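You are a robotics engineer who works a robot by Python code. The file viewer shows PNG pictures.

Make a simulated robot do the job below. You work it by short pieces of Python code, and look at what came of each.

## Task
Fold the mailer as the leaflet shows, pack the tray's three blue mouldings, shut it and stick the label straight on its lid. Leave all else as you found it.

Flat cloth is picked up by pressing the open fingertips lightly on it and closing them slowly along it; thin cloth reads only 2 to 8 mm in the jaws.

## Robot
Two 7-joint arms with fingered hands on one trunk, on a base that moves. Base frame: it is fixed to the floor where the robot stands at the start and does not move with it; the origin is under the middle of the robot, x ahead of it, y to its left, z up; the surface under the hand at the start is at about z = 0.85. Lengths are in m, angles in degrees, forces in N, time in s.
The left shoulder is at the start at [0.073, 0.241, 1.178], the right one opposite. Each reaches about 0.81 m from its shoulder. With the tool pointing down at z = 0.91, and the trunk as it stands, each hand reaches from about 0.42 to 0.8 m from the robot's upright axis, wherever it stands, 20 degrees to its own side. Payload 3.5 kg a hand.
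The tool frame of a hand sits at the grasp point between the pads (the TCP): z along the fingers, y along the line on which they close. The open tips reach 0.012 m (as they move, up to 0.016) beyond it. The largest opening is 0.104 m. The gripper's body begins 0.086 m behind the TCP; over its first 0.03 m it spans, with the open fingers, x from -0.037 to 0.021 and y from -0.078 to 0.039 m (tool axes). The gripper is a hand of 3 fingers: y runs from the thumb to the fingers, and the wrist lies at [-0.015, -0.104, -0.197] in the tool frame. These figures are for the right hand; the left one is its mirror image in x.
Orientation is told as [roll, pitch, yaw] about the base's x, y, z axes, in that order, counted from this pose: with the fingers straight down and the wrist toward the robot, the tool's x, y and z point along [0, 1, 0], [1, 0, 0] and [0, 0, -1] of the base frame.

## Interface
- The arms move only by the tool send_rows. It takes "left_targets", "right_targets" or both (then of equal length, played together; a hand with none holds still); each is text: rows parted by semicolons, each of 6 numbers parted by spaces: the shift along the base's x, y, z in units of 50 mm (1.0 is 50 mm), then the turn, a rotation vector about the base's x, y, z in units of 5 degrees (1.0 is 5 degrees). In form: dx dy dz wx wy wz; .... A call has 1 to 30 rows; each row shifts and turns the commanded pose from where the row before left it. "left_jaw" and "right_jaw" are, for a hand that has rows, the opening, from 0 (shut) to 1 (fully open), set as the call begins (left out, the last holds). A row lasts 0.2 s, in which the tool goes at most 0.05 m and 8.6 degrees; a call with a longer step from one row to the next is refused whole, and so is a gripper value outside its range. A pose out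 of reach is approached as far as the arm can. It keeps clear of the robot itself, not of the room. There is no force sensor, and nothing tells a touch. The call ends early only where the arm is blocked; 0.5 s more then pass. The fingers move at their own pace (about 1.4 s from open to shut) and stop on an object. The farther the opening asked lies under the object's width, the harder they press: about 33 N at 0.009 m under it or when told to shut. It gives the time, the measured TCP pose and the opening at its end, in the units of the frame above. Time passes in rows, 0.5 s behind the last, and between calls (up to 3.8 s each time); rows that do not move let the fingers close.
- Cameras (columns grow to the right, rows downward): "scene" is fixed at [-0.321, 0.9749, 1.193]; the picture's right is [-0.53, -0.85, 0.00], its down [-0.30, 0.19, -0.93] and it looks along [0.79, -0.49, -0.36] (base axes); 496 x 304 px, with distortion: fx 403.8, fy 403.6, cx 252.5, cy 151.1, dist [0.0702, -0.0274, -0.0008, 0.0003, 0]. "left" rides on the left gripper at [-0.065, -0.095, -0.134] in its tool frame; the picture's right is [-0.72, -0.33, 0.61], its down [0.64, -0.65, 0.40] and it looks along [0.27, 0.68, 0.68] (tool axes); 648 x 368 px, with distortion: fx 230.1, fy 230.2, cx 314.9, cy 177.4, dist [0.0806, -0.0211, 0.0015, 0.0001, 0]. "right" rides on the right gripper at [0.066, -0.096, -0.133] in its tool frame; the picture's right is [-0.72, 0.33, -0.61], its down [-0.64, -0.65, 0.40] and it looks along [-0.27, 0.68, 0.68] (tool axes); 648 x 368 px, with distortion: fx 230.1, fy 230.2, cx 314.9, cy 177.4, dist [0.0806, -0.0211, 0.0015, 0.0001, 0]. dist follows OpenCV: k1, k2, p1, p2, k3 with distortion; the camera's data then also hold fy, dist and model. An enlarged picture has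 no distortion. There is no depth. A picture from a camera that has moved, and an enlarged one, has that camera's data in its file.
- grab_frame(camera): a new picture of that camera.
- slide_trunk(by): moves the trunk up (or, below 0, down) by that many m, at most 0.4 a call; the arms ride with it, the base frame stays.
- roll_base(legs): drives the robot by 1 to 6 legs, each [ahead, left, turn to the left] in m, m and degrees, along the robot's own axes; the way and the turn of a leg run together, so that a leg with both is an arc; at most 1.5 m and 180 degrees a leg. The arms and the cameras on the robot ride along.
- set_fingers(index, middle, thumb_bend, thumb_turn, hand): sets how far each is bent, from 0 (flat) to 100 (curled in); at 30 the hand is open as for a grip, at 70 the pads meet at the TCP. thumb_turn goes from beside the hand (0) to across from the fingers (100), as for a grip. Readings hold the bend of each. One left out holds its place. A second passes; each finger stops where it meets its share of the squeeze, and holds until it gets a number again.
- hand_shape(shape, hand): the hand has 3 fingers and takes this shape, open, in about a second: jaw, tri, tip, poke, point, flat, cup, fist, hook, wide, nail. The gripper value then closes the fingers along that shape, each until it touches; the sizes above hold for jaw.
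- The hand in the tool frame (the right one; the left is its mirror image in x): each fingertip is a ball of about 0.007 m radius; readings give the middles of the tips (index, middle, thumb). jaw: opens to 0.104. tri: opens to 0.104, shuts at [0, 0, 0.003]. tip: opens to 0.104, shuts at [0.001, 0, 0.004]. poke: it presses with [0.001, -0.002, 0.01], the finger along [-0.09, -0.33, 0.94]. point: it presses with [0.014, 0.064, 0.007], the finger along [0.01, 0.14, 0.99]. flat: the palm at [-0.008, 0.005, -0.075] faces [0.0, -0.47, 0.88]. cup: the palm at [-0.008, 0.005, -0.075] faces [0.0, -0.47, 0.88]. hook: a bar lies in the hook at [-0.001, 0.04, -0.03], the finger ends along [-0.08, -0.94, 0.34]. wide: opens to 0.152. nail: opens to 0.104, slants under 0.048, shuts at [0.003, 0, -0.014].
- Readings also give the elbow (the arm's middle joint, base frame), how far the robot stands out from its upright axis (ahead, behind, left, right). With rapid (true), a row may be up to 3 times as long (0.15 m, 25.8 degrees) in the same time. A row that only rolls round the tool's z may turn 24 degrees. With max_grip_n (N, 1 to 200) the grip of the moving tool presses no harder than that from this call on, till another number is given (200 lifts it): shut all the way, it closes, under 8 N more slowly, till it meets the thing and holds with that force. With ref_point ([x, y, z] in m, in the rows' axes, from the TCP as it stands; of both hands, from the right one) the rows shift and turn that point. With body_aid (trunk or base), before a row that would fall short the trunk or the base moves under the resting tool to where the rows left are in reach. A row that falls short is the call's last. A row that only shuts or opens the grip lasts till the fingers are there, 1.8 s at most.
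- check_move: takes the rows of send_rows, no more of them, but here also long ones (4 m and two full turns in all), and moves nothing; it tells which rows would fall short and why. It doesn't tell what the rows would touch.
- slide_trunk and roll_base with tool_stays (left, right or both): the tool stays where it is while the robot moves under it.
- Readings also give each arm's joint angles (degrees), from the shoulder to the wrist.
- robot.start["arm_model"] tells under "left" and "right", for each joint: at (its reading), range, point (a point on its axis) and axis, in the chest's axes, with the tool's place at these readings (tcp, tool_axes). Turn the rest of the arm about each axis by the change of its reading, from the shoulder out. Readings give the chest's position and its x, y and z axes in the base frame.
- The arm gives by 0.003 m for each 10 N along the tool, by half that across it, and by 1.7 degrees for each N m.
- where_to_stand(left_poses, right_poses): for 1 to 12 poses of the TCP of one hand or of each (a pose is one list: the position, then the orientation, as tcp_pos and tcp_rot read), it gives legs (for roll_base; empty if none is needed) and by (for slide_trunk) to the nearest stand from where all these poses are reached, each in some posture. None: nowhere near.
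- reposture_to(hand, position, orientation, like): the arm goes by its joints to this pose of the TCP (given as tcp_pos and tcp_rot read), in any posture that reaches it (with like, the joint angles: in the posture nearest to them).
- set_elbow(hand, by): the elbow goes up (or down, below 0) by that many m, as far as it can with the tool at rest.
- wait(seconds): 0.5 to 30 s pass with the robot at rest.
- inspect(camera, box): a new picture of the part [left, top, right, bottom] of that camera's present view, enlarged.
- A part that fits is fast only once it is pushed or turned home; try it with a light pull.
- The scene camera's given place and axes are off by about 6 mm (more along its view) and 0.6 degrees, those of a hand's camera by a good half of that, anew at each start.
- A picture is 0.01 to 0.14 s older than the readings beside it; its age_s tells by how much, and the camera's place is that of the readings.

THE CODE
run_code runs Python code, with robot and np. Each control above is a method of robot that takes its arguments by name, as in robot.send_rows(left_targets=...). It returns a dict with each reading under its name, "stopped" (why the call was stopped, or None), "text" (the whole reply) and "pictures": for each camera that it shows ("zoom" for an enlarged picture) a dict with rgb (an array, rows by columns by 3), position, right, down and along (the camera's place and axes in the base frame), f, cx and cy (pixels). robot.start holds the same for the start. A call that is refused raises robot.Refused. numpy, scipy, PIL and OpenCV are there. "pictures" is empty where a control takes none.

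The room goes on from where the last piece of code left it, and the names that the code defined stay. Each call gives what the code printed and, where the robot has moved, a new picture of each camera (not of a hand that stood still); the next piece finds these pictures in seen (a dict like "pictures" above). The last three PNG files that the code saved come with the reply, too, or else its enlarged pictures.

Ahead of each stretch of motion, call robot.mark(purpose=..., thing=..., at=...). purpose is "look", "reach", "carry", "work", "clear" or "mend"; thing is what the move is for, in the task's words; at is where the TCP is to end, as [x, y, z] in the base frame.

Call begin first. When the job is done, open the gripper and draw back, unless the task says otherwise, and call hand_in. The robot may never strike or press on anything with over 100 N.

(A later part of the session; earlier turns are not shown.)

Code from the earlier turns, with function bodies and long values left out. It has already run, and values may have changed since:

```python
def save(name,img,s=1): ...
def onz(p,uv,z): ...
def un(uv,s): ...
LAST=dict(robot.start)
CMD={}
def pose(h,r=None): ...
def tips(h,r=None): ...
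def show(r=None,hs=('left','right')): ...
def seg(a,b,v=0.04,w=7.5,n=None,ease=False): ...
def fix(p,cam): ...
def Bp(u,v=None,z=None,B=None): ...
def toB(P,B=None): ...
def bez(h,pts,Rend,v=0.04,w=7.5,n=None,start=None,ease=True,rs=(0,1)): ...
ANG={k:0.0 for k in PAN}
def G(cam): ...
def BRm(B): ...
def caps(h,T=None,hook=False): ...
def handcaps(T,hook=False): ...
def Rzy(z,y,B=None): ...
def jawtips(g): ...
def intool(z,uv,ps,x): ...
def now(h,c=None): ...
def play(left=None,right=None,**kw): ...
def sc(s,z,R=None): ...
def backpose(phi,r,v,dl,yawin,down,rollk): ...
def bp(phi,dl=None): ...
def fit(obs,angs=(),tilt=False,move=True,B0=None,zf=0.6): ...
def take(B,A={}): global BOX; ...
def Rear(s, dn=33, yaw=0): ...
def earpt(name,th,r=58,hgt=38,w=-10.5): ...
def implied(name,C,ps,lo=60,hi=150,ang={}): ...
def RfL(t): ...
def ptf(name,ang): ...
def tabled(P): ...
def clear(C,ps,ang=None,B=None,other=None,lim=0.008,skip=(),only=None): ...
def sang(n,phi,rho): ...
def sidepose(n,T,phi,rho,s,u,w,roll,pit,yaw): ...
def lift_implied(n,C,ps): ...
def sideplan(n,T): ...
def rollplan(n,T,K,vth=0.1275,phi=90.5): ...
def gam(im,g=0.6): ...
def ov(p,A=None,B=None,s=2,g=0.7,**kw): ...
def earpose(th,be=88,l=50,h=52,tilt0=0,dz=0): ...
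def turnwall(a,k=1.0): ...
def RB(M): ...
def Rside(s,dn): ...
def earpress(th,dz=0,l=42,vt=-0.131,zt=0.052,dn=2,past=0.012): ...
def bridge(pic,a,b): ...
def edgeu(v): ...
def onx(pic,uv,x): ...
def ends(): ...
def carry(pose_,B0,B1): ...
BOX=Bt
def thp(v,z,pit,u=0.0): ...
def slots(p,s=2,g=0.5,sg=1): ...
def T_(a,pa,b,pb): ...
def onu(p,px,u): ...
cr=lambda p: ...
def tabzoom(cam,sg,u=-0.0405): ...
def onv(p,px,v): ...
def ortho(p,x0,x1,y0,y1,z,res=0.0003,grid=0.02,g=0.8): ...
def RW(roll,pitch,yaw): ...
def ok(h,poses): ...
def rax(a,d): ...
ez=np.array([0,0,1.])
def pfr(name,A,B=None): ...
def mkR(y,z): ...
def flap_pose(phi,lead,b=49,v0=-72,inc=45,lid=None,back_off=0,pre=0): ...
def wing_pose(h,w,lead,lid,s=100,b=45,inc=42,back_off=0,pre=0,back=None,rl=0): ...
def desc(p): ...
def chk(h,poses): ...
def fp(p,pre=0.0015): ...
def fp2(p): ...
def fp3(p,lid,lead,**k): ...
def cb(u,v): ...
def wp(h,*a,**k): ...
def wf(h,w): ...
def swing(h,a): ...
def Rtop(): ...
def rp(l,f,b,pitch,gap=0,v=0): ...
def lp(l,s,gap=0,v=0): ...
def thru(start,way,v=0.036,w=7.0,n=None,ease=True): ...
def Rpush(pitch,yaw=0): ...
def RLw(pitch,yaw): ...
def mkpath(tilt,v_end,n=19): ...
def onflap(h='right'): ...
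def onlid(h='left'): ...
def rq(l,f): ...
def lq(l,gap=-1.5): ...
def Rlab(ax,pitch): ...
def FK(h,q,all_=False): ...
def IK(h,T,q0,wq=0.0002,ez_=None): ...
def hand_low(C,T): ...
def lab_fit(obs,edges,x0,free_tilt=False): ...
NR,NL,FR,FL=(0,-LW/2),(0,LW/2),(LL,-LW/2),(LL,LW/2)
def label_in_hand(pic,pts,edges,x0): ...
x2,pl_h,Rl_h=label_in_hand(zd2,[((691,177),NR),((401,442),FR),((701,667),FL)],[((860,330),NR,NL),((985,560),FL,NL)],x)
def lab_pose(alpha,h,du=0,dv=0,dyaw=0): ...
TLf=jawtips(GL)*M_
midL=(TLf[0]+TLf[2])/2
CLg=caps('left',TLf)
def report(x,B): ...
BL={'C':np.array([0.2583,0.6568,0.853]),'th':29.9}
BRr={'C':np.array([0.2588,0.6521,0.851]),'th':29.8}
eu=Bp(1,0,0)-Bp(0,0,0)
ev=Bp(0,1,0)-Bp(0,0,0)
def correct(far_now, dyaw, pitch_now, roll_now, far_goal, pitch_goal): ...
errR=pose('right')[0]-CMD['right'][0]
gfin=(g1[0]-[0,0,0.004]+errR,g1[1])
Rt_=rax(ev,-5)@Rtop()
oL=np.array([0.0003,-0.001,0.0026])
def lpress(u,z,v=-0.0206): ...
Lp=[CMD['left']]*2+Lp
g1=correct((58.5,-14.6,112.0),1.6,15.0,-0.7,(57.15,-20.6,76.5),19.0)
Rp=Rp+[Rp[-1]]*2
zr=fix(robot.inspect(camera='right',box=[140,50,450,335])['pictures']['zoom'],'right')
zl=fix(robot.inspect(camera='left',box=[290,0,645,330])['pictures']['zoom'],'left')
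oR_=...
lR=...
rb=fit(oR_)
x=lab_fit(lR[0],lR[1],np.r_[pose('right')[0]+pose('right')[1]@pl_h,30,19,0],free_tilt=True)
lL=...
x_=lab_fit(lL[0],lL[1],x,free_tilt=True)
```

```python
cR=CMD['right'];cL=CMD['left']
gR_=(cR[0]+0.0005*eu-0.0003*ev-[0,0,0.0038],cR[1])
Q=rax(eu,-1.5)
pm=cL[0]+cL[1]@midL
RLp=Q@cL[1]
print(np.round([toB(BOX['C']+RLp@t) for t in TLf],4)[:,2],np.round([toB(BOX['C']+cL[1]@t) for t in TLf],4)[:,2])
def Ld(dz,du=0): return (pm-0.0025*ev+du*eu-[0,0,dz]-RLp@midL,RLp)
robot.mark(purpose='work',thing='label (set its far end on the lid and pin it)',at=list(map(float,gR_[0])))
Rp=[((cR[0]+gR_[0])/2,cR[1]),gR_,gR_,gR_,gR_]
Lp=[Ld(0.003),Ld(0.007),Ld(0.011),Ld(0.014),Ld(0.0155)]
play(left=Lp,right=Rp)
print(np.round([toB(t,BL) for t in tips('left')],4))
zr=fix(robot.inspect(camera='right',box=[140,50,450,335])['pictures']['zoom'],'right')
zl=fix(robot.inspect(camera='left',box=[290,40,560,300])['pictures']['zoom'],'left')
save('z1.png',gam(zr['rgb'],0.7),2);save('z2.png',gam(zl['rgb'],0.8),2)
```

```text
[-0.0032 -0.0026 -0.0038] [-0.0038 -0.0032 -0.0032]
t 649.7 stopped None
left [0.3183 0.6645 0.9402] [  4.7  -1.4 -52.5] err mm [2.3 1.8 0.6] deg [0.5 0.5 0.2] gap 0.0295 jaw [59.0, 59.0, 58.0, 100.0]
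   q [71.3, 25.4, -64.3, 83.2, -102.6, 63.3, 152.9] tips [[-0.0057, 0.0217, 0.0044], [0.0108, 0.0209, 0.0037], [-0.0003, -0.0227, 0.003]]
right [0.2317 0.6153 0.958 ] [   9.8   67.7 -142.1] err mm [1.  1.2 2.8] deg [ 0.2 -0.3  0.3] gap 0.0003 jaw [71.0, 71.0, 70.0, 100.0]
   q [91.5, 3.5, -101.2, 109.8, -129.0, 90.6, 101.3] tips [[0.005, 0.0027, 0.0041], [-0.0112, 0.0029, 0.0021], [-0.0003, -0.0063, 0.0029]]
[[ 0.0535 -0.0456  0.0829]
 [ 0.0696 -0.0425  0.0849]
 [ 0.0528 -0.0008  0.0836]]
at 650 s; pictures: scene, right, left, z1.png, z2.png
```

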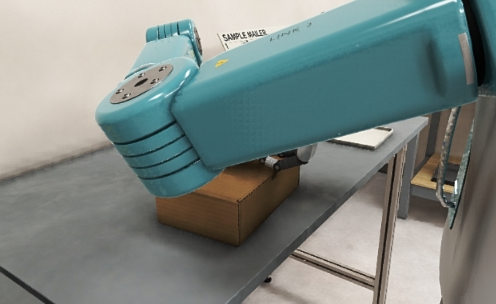

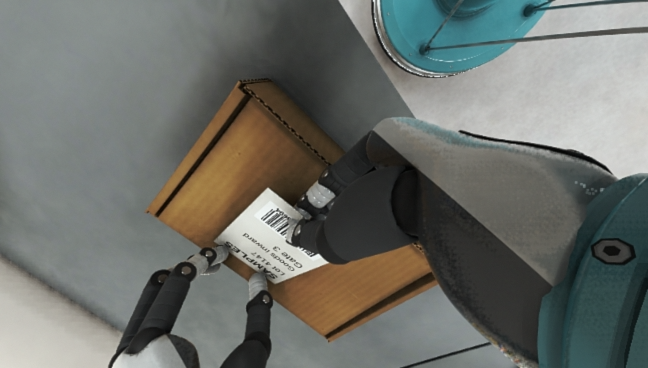

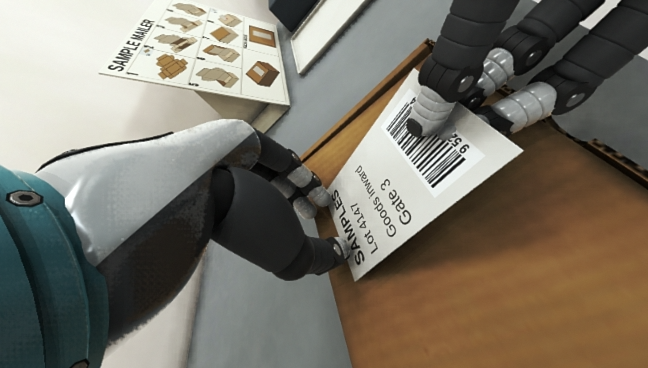

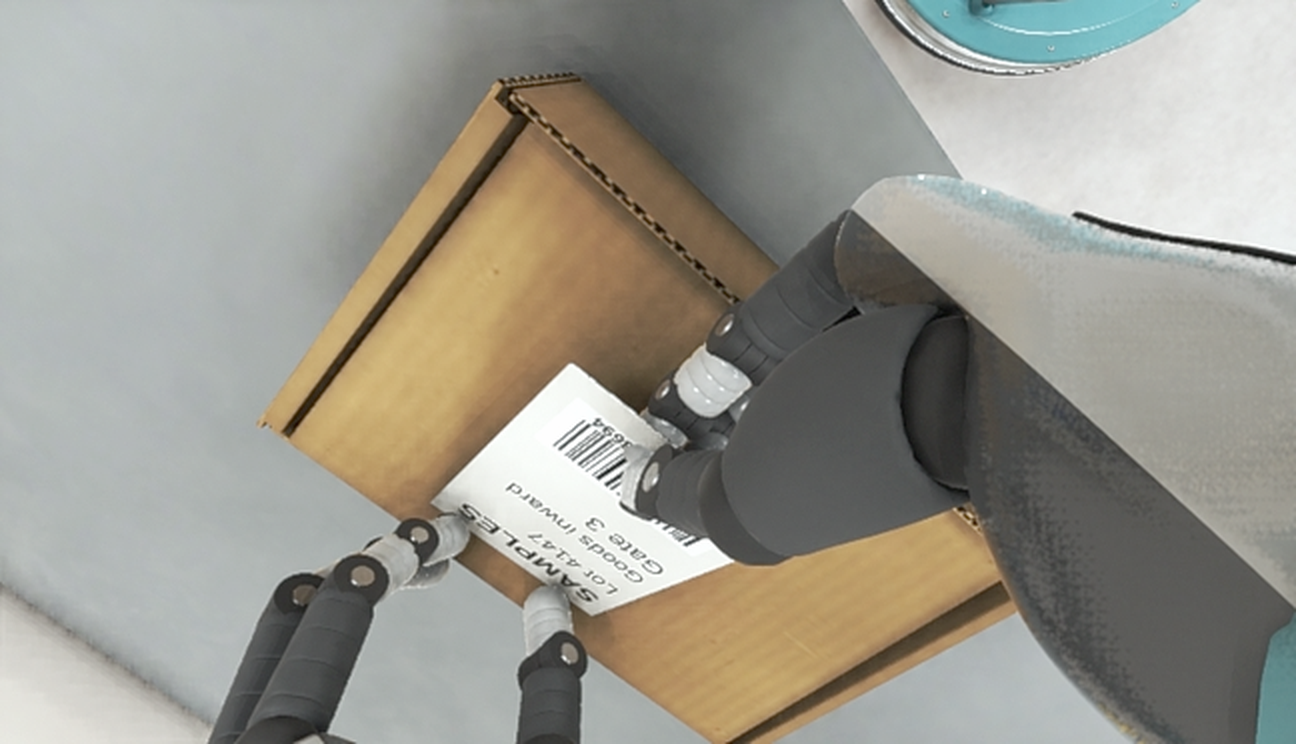

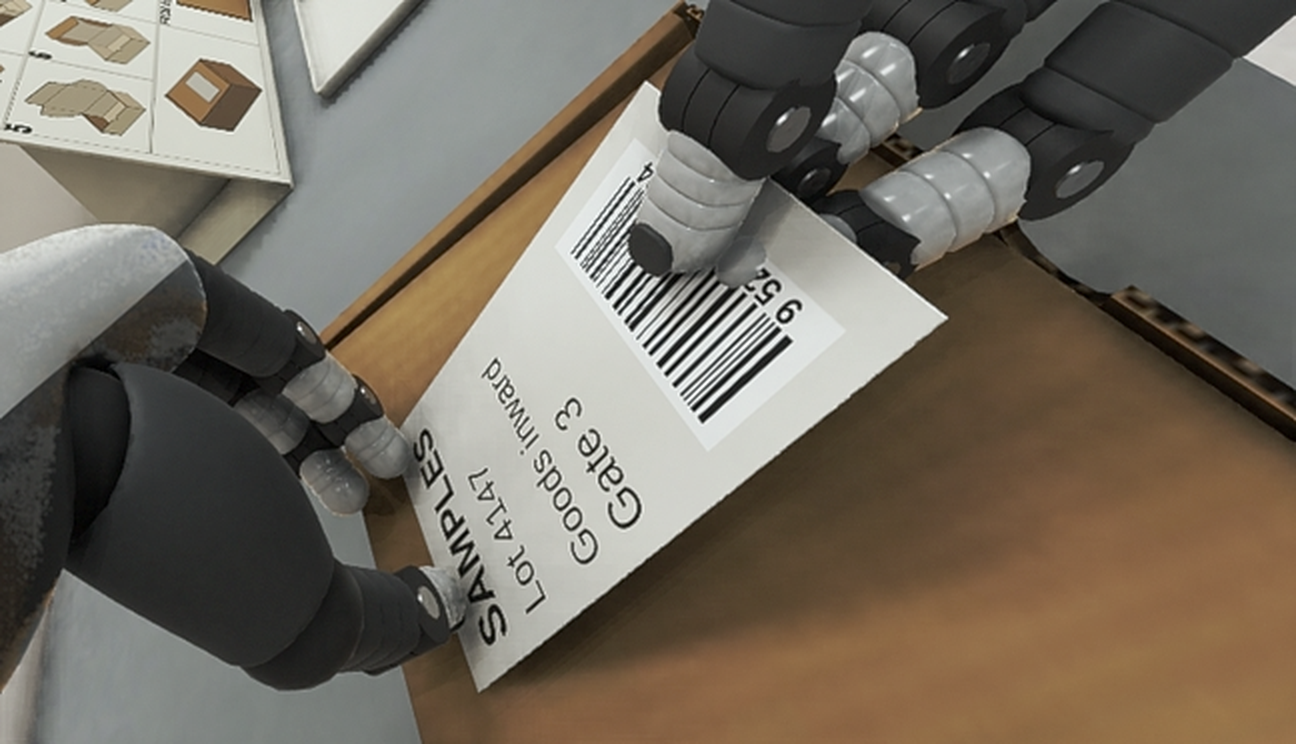

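```python
oR_=[(zr,un((500,81),2),'outR',(-78,-192.5,-2.2)),(zr,un((258,425),2),'outR',(78,-192.5,-2.5)),(zr,un((577,74),2),*cb(-78,-120)),(zr,un((514,97),2),'front',(-148.5,-115,-1.5))]
lR=([(zr,un((571,363),2),NR),(zr,un((432,501),2),FR),(zr,un((592,616),2),FL)],[(zr,un((645,420),2),NR,NL),(zr,un((730,564),2),FL,NL)])
rb=fit(oR_);x=lab_fit(lR[0],lR[1],x,free_tilt=True);report(x,rb[0]);report(x,BRr)
lL=([(zl,un((947,318),2),NL),(zl,un((646,81),2),NR),(zl,un((479,692),2),FL)],[(zl,un((402,428),2),FR,NR),(zl,un((428,545),2),FR,FL)])
x_=lab_fit(lL[0],lL[1],x,free_tilt=True);Rl=report(x_,BL)
print('left tips in label frame',np.round([Rl.T@(t-x_[:3])*1000 for t in tips('left')],1))
zz=fix(robot.inspect(camera='right',box=[195,230,295,295])['pictures']['zoom'],'right')
zz2=fix(robot.inspect(camera='left',box=[300,175,390,290])['pictures']['zoom'],'left')
save('z1.png',np.vstack([gam(zz['rgb'],0.7),gam(zz2['rgb'],0.7)]),2)
```

```text
res [0.9 0.  1.  0.5]
C [0.2603 0.6517 0.8513] th 29.6 pi -0.0 ro 0.0 {}
res [ 0.3 -0.4 -0.1  0.1  0.2 -0.1 -0.6  0.   0.   0. ] x [ 0.2255  0.609   0.9615 31.104  19.042   0.381 ]
  corners [[-50.4, -58.1, 109.9], [-52.2, 18.1, 110.4], [57.6, -55.2, 72.6], [55.8, 20.9, 73.1]] dyaw 1.51
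  corners [[-49.5, -59.0, 110.2], [-51.1, 17.2, 110.7], [58.5, -56.5, 72.9], [56.9, 19.7, 73.4]] dyaw 1.3
res [-0.2 -0.   0.3 -0.1  0.2  0.3  0.4  0.1  0.   0. ] x [ 0.2252  0.6131  0.9632 31.2299 19.2902  0.0523]
  corners [[-49.6, -59.5, 110.1], [-51.4, 16.7, 110.2], [58.2, -57.0, 72.4], [56.5, 19.2, 72.4]] dyaw 1.33
left tips in label frame [[106.6 -26.5   8.4]
 [121.2 -23.9  15.7]
 [106.7  18.2   9.2]]
at 650 s; pictures: z1.png
```

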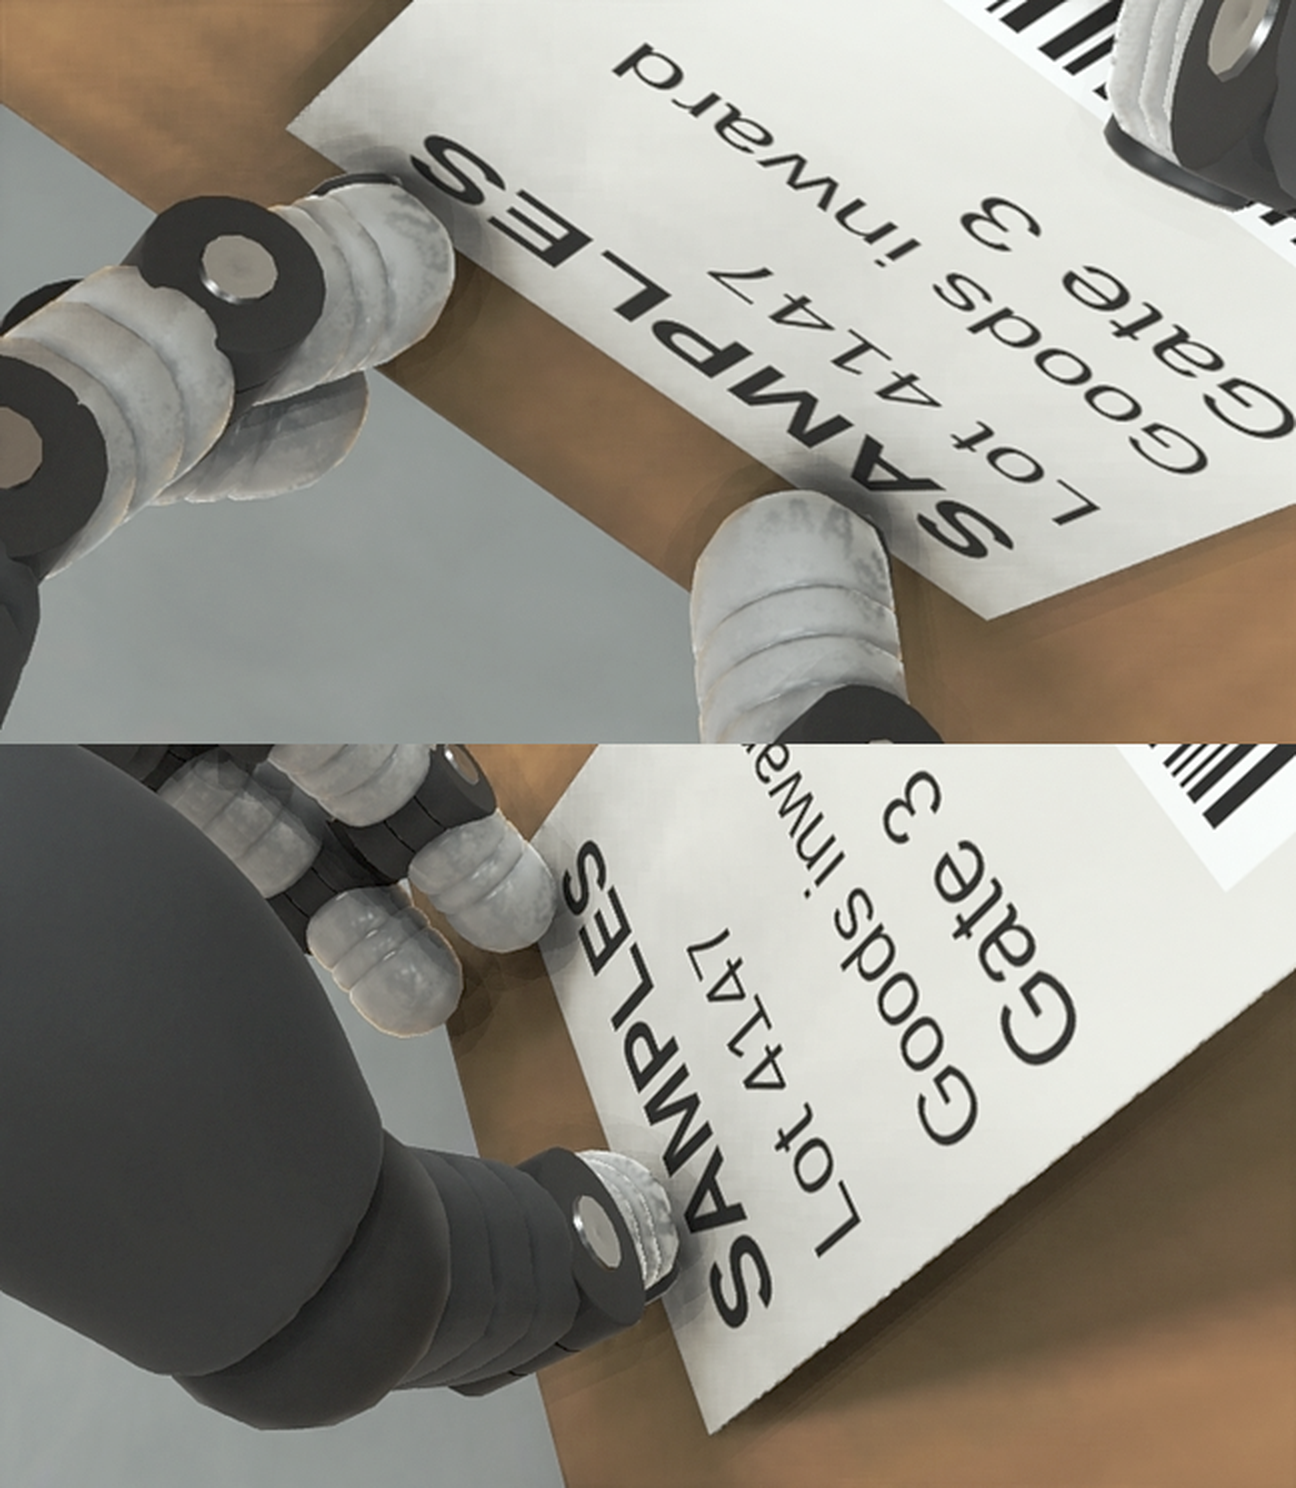

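```python
cR=CMD['right'];fm=Bp(0.0573,-0.019,0.0724)
Q=rax(ez,-1.2)
g=(fm+Q@(cR[0]-fm)-0.0004*ev,Q@cR[1])
print((g[0]-cR[0])@ev)
play(right=[g,g,g],left=[Ld(0.0155,-0.001),Ld(0.0165,-0.0015),Ld(0.0175,-0.002)])
print(np.round([toB(t,BL) for t in tips('left')],4))
zl=fix(robot.inspect(camera='left',box=[290,40,560,300])['pictures']['zoom'],'left')
save('z2.png',gam(zl['rgb'],0.8),2)
```

```text
0.001737478243228968
t 650.6 stopped None
left [0.3158 0.6629 0.9397] [  4.8  -1.5 -52.7] err mm [1.6 1.2 2.1] deg [0.5 0.4 0. ] gap 0.0284 jaw [59.0, 59.0, 59.0, 100.0]
   q [71.2, 25.8, -64.4, 84.0, -102.9, 63.1, 153.4] tips [[-0.0062, 0.0205, 0.0035], [0.0108, 0.0209, 0.0037], [0.002, -0.0218, 0.0029]]
right [0.2313 0.616  0.9586] [   9.8   67.7 -143.2] err mm [1.5 0.4 3.4] deg [ 0.2 -0.3  0.4] gap 0.0003 jaw [71.0, 71.0, 70.0, 100.0]
   q [91.3, 2.7, -101.1, 109.1, -128.8, 91.3, 102.2] tips [[0.005, 0.0027, 0.0041], [-0.0112, 0.0029, 0.0021], [0.0001, -0.007, 0.0024]]
[[ 0.0497 -0.0446  0.0832]
 [ 0.0666 -0.0427  0.0845]
 [ 0.0523 -0.0015  0.0834]]
at 651 s; pictures: scene, z2.png
```

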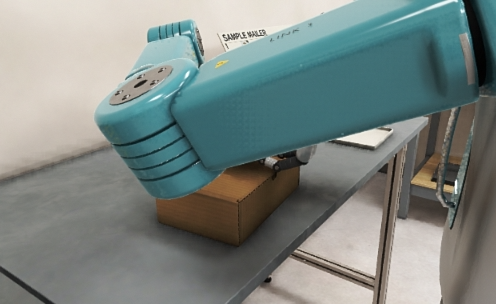

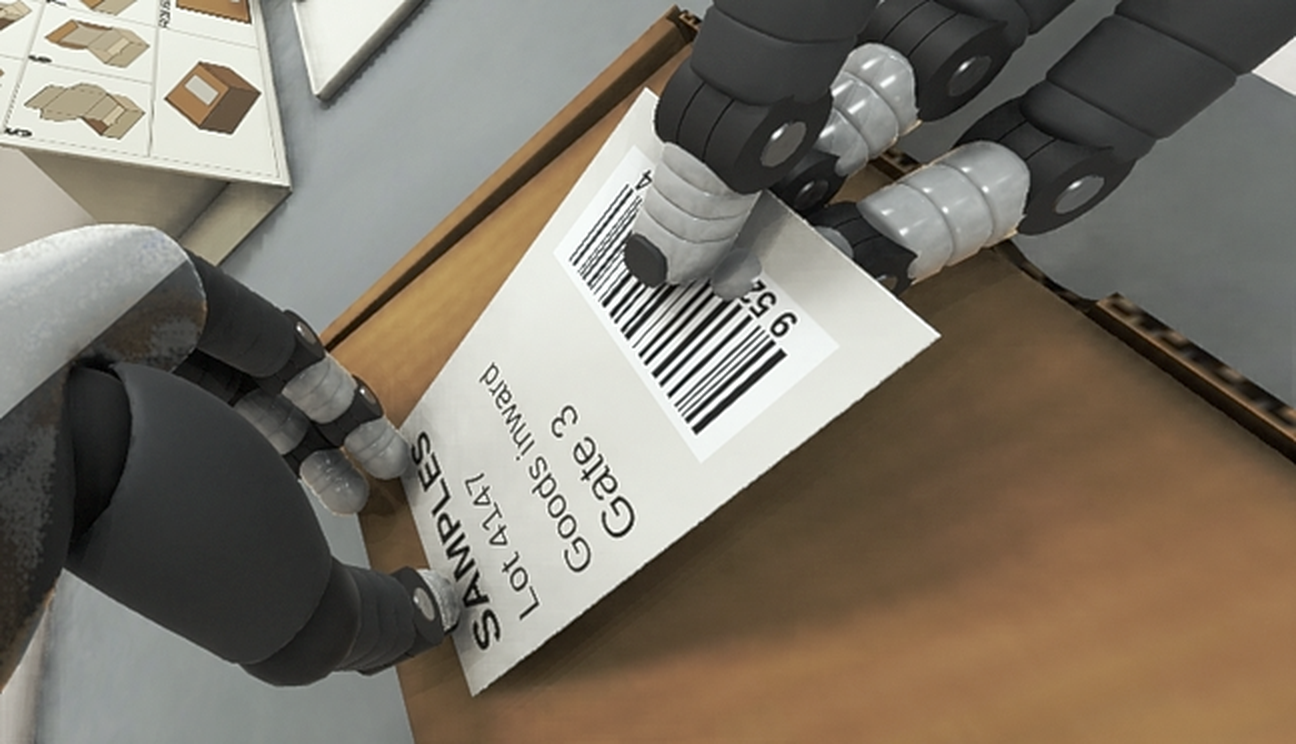

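```python
zl=fix(robot.inspect(camera='left',box=[290,40,560,300])['pictures']['zoom'],'left')
save('zl.png',zl['rgb'],2)
pr=G('right'); save('pr.png',pr['rgb'],2)
ps=G('scene'); save('ps.png',ps['rgb'],2)
print(pose('right'),pose('left'))
print(x_)
```

```text
(array([0.2313, 0.616 , 0.9586]), array([[ 0.4642, -0.3038,  0.832 ],
       [-0.8834, -0.2273,  0.4098],
       [ 0.0646, -0.9252, -0.3739]])) (array([0.3158, 0.6629, 0.9397]), array([[ 0.7914,  0.6058,  0.0824],
       [ 0.6056, -0.7952,  0.03  ],
       [ 0.0836,  0.0262, -0.9962]]))
[ 0.2252  0.6131  0.9632 31.2299 19.2902  0.0523]
at 651 s; pictures: zl.png, pr.png, ps.png
```

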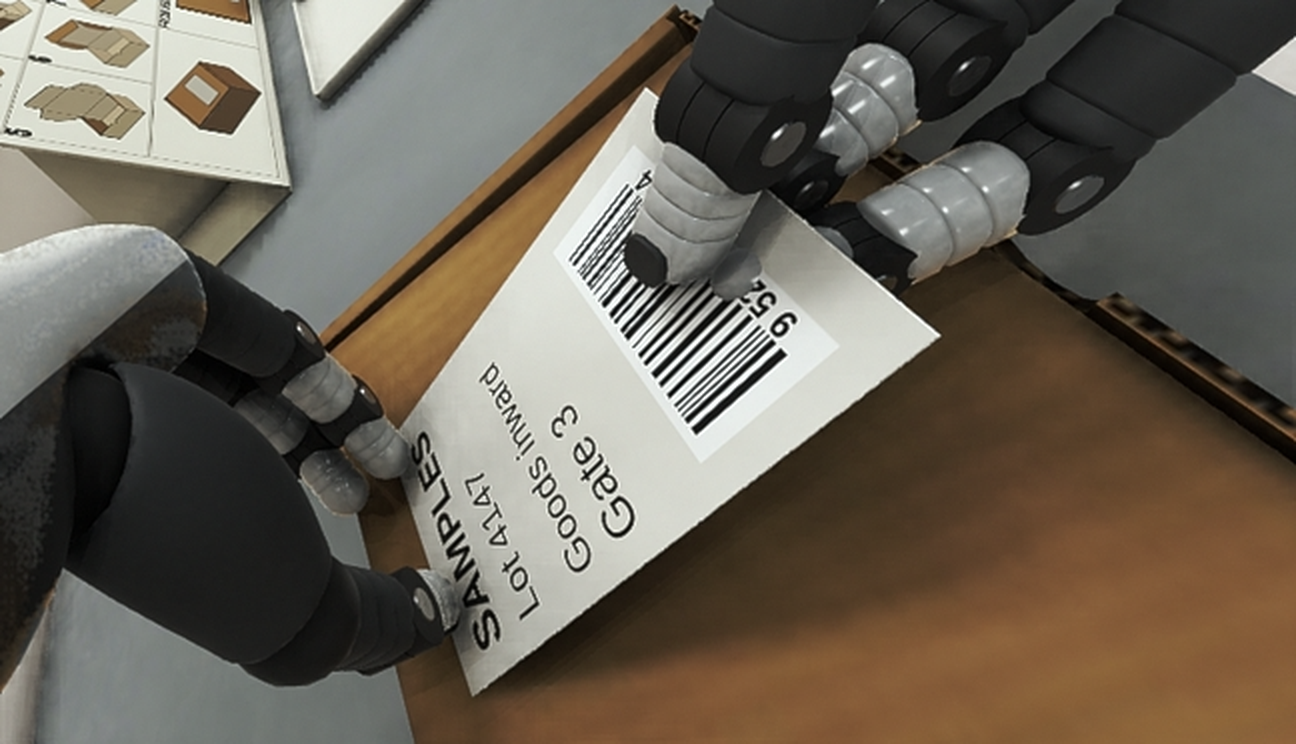

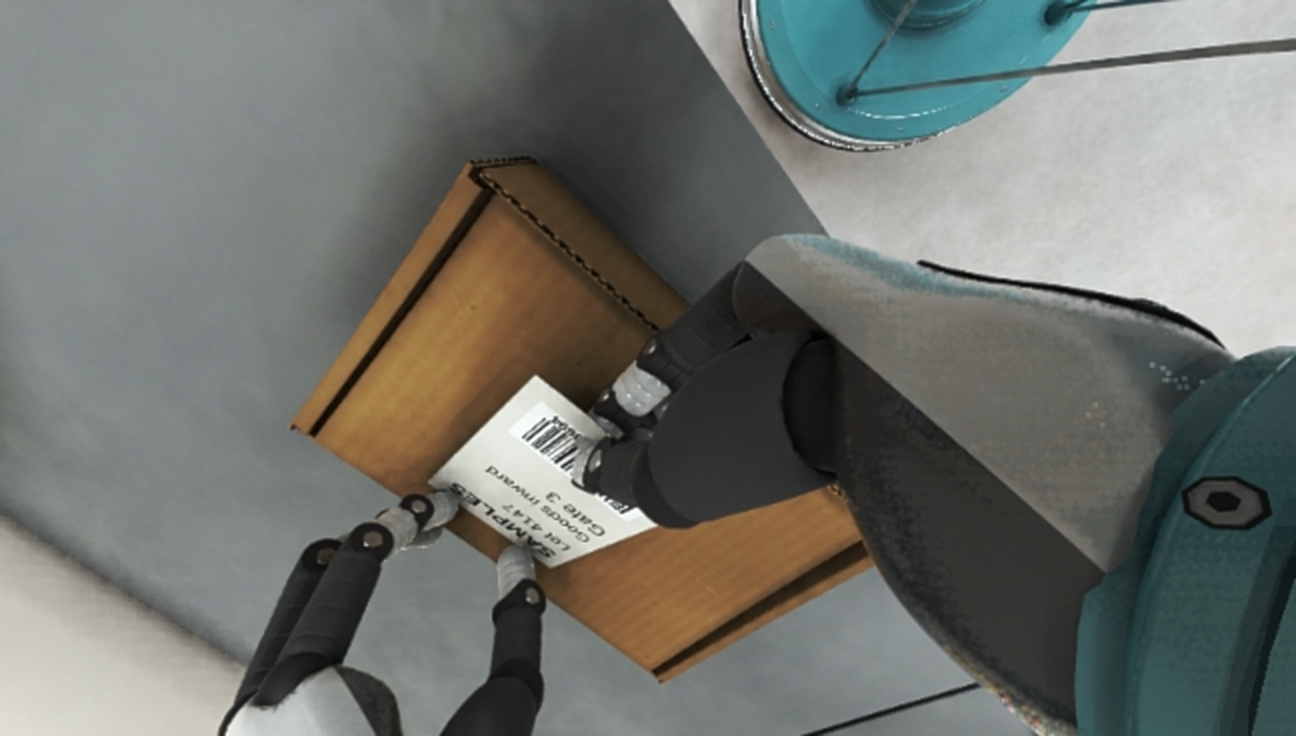

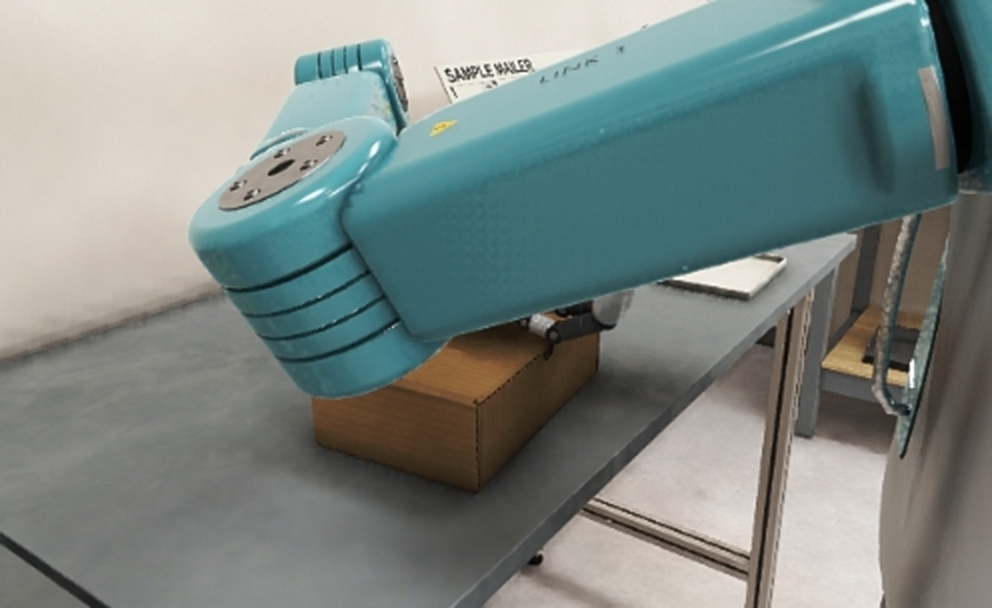

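```python
print(NR,NL,FR,FL)
x_=lab_fit([(zl,un((941,335),2),NL),(zl,un((644,86),2),NR),(zl,un((473,696),2),FL)],[(zl,un((403,425),2),NR,FR)],x_,free_tilt=True)
report(x_,BL)
zr=fix(robot.inspect(camera='right',box=[130,60,450,350])['pictures']['zoom'],'right')
save('zr.png',gam(zr['rgb'],0.8),2)
print(tips('left'),tips('right'))
print([np.round(toB(t,BL)*1000,1) for t in tips('left')],[np.round(toB(t,BL)*1000,1) for t in tips('right')])
```

```text
(0, -0.0381) (0, 0.0381) (0.1143, -0.0381) (0.1143, 0.0381)
res [-0.3 -0.   0.4 -0.1  0.3  0.4 -0.4  0.  -0. ] x [ 0.2245  0.6139  0.9633 30.2427 19.2866 -0.3769]
  corners [[-50.4, -58.5, 110.5], [-51.0, 17.7, 110.1], [57.5, -57.8, 72.8], [56.9, 18.4, 72.3]] dyaw 0.34
[[0.3236 0.6429 0.9362]
 [0.3373 0.6529 0.9375]
 [0.3044 0.6815 0.9364]] [[0.2362 0.6126 0.9549]
 [0.227  0.6261 0.9544]
 [0.2355 0.6185 0.9642]]
[array([ 49.7, -44.6,  83.2]), array([ 66.6, -42.7,  84.5]), array([52.3, -1.5, 83.4])] [array([-41.2, -27.3, 101.9]), array([-42.5, -11. , 101.4]), array([-38.9, -21.8, 111.2])]
at 651 s; pictures: zr.png
```

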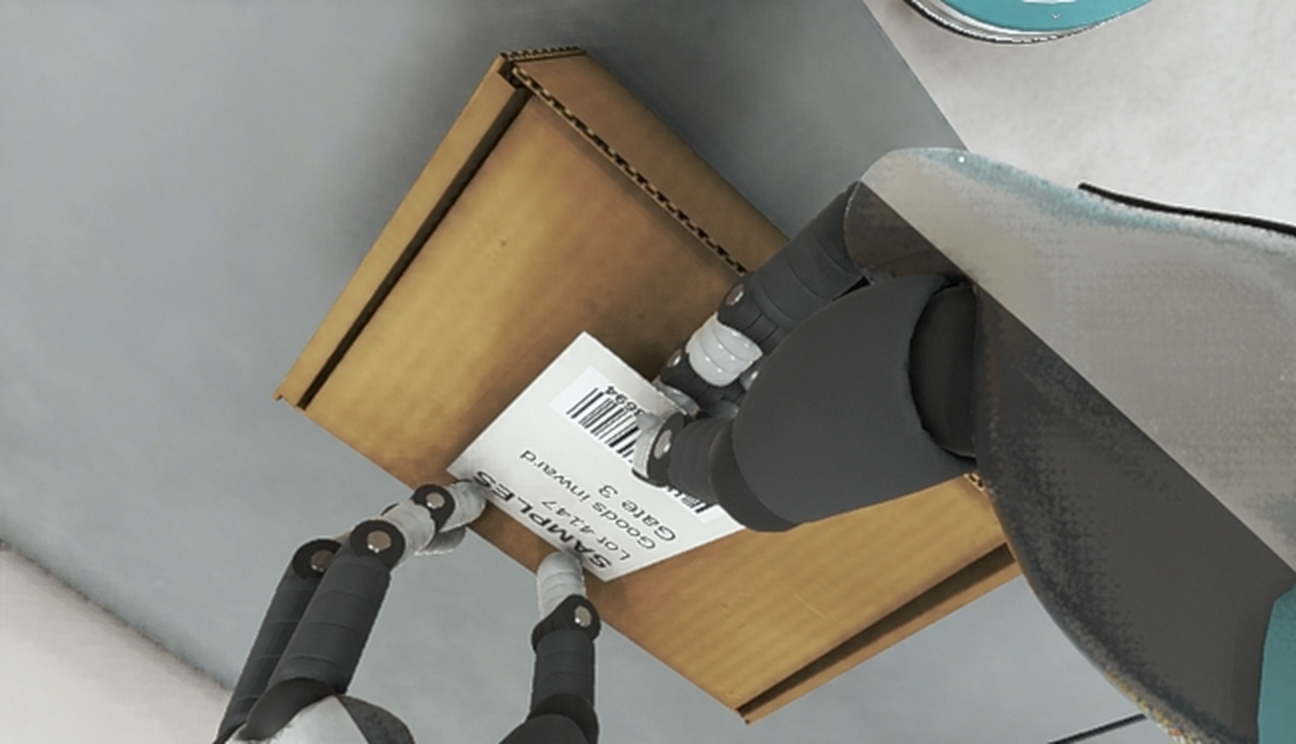

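```python
pr_,Rr_=CMD['right']
wr=pr_+Rr_@np.array([-0.015,-0.104,-0.197])
print(np.round(toB(wr,BL)*1000), np.round(toB(pr_,BL)*1000))
sh=Bp(-0.475,-0.228,0.357,BL);print(np.linalg.norm(wr-sh))
p1=pr_-0.012*eu
p2=pr_-0.028*eu-0.002*ev+[0,0,0.002]
p3=pr_-0.040*eu-0.05*ev+[0,0,0.03]
p4=pr_-0.02*eu-0.16*ev+[0,0,0.08]
for p in (p1,p2,p3,p4): print(np.linalg.norm(p+Rr_@np.array([-0.015,-0.104,-0.197])-sh))
print(ok('right',seg(CMD['right'],(p2,Rr_),n=4)))
print({k:LAST[k] for k in LAST if 'joint' in k or 'elbow' in k})
```

```text
[-187.   11.  272.] [-45. -22. 102.]
0.3841500138339502
0.37523055031635816
0.3618363829728272
0.3169866777776691
0.27974535663132666
every row is in reach
{'left_joint angles': [71.2, 25.8, -64.4, 84.0, -102.9, 63.1, 153.4], 'left_elbow': [-0.0062, 0.8626, 1.1019], 'right_joint angles': [91.3, 2.7, -101.1, 109.1, -128.8, 91.3, 102.2], 'right_elbow': [0.2427, 0.3404, 1.1739], "left joints allow a turn about the tool's z of": [70.0, -10.0], "right joints allow a turn about the tool's z of": [60.0, -70.0]}
at 651 s; pictures: scene
```

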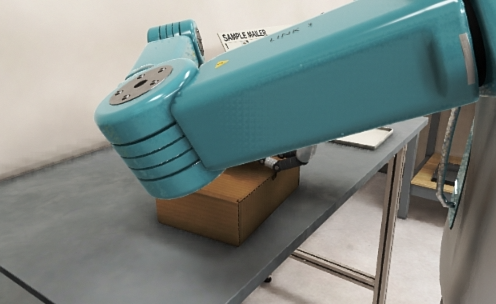

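```python
robot.mark(purpose='clear',thing='label',at=p2.tolist())
Rr=[(pr_-0.0005*eu,Rr_),(pr_-0.002*eu,Rr_),(pr_-0.008*eu,Rr_),(pr_-0.016*eu,Rr_),(pr_-0.024*eu+[0,0,0.001],Rr_),(p2,Rr_)]
Ll=[Ld(0.0175,-0.002),Ld(0.0175,-0.002),Ld(0.0175,-0.002),Ld(0.018,-0.002),Ld(0.0185,-0.002),Ld(0.019,-0.002)]
r=play(left=Ll,right=Rr,right_jaw=0.08)
show(r) if r is not None else None
zl=fix(robot.inspect(camera='left',box=[290,40,560,300])['pictures']['zoom'],'left')
save('zl.png',zl['rgb'],2)
zr=fix(robot.inspect(camera='right',box=[130,60,450,350])['pictures']['zoom'],'right')
save('zr.png',gam(zr['rgb'],0.8),2)
```

```text
t 653.2 stopped None
left [0.3144 0.6646 0.9389] [  4.7  -1.4 -52.7] err mm [0.2 2.9 2.8] deg [0.5 0.5 0. ] gap 0.0292 jaw [59.0, 59.0, 58.0, 100.0]
   q [71.0, 25.9, -64.5, 84.2, -102.9, 63.2, 153.4] tips [[-0.0071, 0.0221, 0.004], [0.0108, 0.0209, 0.0037], [-0.0013, -0.0217, 0.0033]]
right [0.2069 0.6011 0.9595] [   9.7   67.7 -143.1] err mm [0.4 1.2 2.3] deg [ 0.2 -0.3  0.6] gap 0.0079 jaw [67.0, 69.0, 67.0, 100.0]
   q [90.7, 2.6, -101.3, 114.6, -129.2, 94.9, 106.7] tips [[0.0054, 0.0113, 0.004], [-0.0102, 0.009, 0.003], [-0.0002, -0.0117, 0.003]]
t 653.2 stopped None
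left [0.3144 0.6646 0.9389] [  4.7  -1.4 -52.7] err mm [0.2 2.9 2.8] deg [0.5 0.5 0. ] gap 0.0292 jaw [59.0, 59.0, 58.0, 100.0]
   q [71.0, 25.9, -64.5, 84.2, -102.9, 63.2, 153.4] tips [[-0.0071, 0.0221, 0.004], [0.0108, 0.0209, 0.0037], [-0.0013, -0.0217, 0.0033]]
right [0.2069 0.6011 0.9595] [   9.7   67.7 -143.1] err mm [0.4 1.2 2.3] deg [ 0.2 -0.3  0.6] gap 0.0079 jaw [67.0, 69.0, 67.0, 100.0]
   q [90.7, 2.6, -101.3, 114.6, -129.2, 94.9, 106.7] tips [[0.0054, 0.0113, 0.004], [-0.0102, 0.009, 0.003], [-0.0002, -0.0117, 0.003]]
at 653 s; pictures: scene, right, zl.png, zr.png
```

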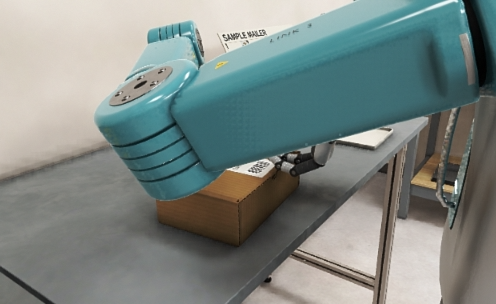

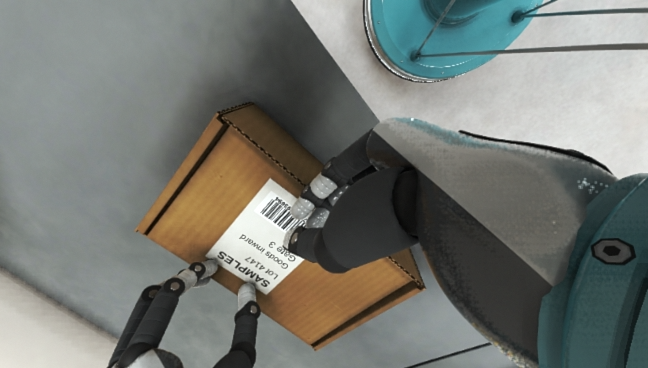

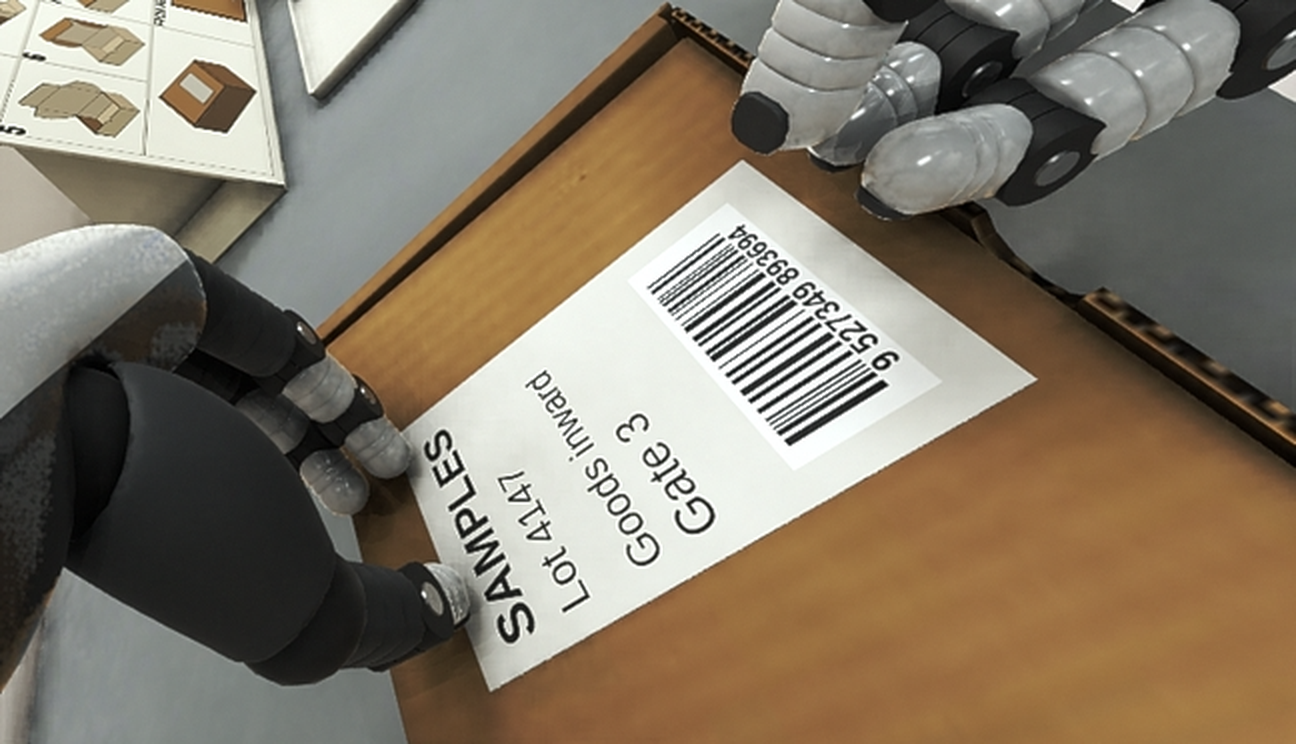

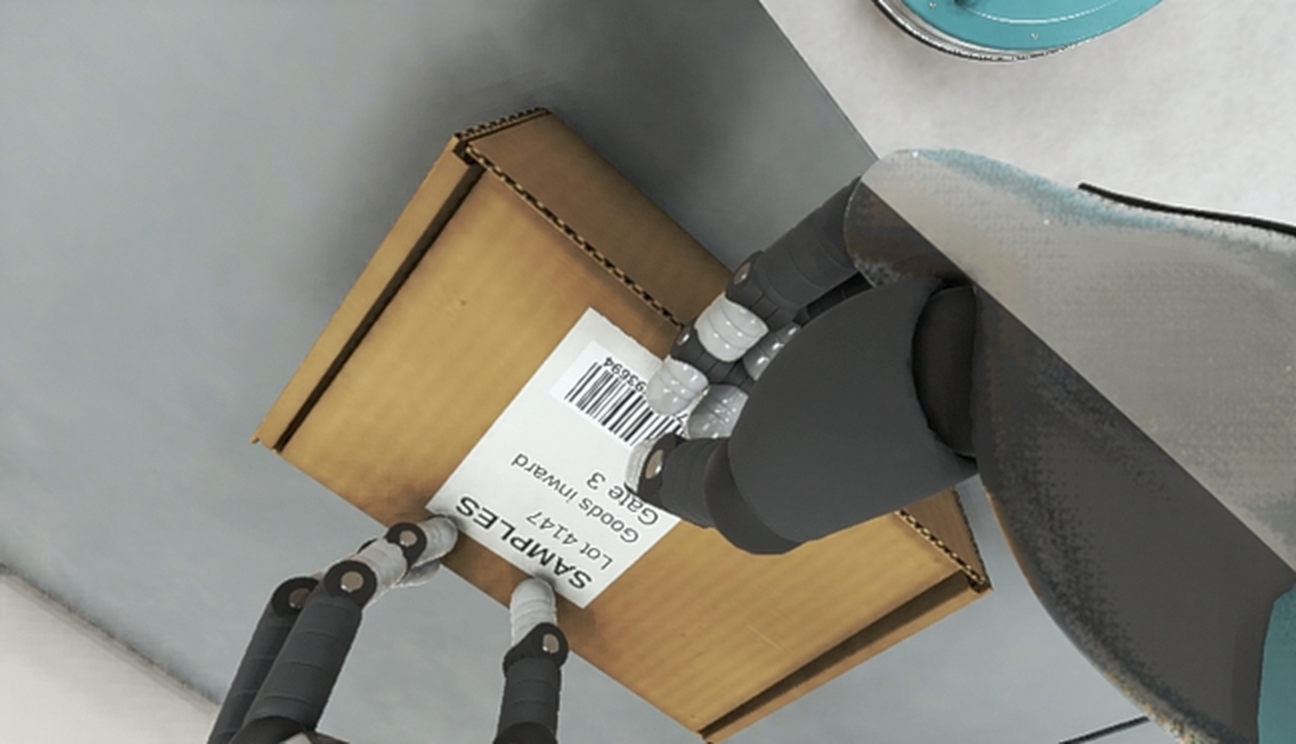

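```python
x0=x_.copy();x0[4]=0;x0[2]=0.925
x_=lab_fit([(zl,un((1037,379),2),NL),(zl,un((743,160),2),NR),(zl,un((490,692),2),FL)],[(zl,un((420,417),2),NR,FR)],x0,free_tilt=True)
report(x_,BL)
xr=lab_fit([(zr,un((589,307),2),NR),(zr,un((424,507),2),FR),(zr,un((583,607),2),FL)],[(zr,un((676,521),2),NL,FL),(zr,un((660,358),2),NR,NL)],x0,free_tilt=True)
report(xr,BRr)
# direct compare in the right picture: label edge vs box edges, on the plane of the lid
zt=0.853+0.072
def dirn(p,a,b,z=zt):
    A=onz(p,un(a,2),z)[0];B_=onz(p,un(b,2),z)[0];d=B_-A;return round(float(np.degrees(np.arctan2(d[1],d[0]))),2),np.round(toB(A,BRr)*1000,1),np.round(toB(B_,BRr)*1000,1)
print('label right edge',dirn(zr,(589,307),(424,507)))
print('label far edge',dirn(zr,(424,507),(583,607)))
print('box right outer',dirn(zr,(454,137),(251,440)))
print('box back',dirn(zr,(274,452),(697,735)))
print('box front',dirn(zr,(466,148),(975,586)))
print([np.round(toB(t,BL)*1000,1) for t in tips('left')],[np.round(toB(t,BL)*1000,1) for t in tips('right')])
```

```text
res [ 0.2  0.1 -0.3  0.  -0.  -0.2  0.1 -0.   0. ] x [ 0.2145  0.6058  0.9221 32.4394 -1.8895  0.0419]
  corners [[-61.7, -60.5, 69.1], [-65.1, 15.6, 69.1], [52.4, -55.4, 72.9], [49.1, 20.7, 72.9]] dyaw 2.54
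res [ 0.2 -0.4  0.1  0.2 -0.1 -0.2  0.1 -0.4 -0.  -0. ] x [ 0.2143  0.6024  0.9189 32.3281 -2.2613 -0.9987]
  corners [[-61.7, -59.1, 68.6], [-65.0, 17.0, 67.3], [52.4, -54.0, 73.1], [49.1, 22.1, 71.8]] dyaw 2.53
label right edge (32.28, array([-64.5, -59.3,  74. ]), array([ 51.1, -54.3,  74. ]))
label far edge (123.33, array([ 51.1, -54.3,  74. ]), array([46.5, 21.1, 74. ]))
box right outer (29.79, array([ -79.4, -119.7,   74. ]), array([  74.6, -119.7,   74. ]))
box back (119.95, array([  72.9, -110.5,   74. ]), array([ 72.4, 106.6,  74. ]))
box front (119.22, array([ -79.2, -115.4,   74. ]), array([-76.9, 110.4,  74. ]))
[array([ 48.7, -44.1,  81.9]), array([ 66.2, -40.6,  83.6]), array([48.7,  0.1, 82. ])] [array([-73.1, -28.8,  94.9]), array([-72.6, -13.1,  96.4]), array([-65.1, -22.1, 116.2])]
at 653 s; pictures: none, as the robot has not moved
```

```python
pL,RL_=CMD['left']
tl=tips('left');c0=(tl[0]+tl[2])/2
def tw(a):
    Rz=rax(ez,a);return (c0+Rz@(pL-c0),Rz@RL_)
Ll=[tw(-0.8),tw(-1.8),tw(-2.6),tw(-3.0)]
print(ok('left',Ll))
robot.mark(purpose='work',thing='label',at=Ll[-1][0].tolist())
r=play(left=Ll)
zl=fix(robot.inspect(camera='left',box=[290,40,560,300])['pictures']['zoom'],'left')
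save('zl.png',zl['rgb'],2)
zr=fix(robot.inspect(camera='right',box=[130,60,450,350])['pictures']['zoom'],'right')
save('zr.png',gam(zr['rgb'],0.8),2)
```

```text
every row is in reach
t 654.2 stopped None
left [0.313  0.6621 0.9392] [  4.7  -1.4 -55.6] err mm [-1.2  0.5  3.1] deg [0.6 0.5 0.1] gap 0.0286 jaw [59.0, 59.0, 59.0, 100.0]
   q [71.1, 25.4, -64.1, 82.8, -100.6, 64.0, 149.2] tips [[-0.0071, 0.0221, 0.004], [0.0108, 0.0209, 0.0037], [-0.0007, -0.0226, 0.0026]]
at 654 s; pictures: scene, left, zl.png, zr.png
```

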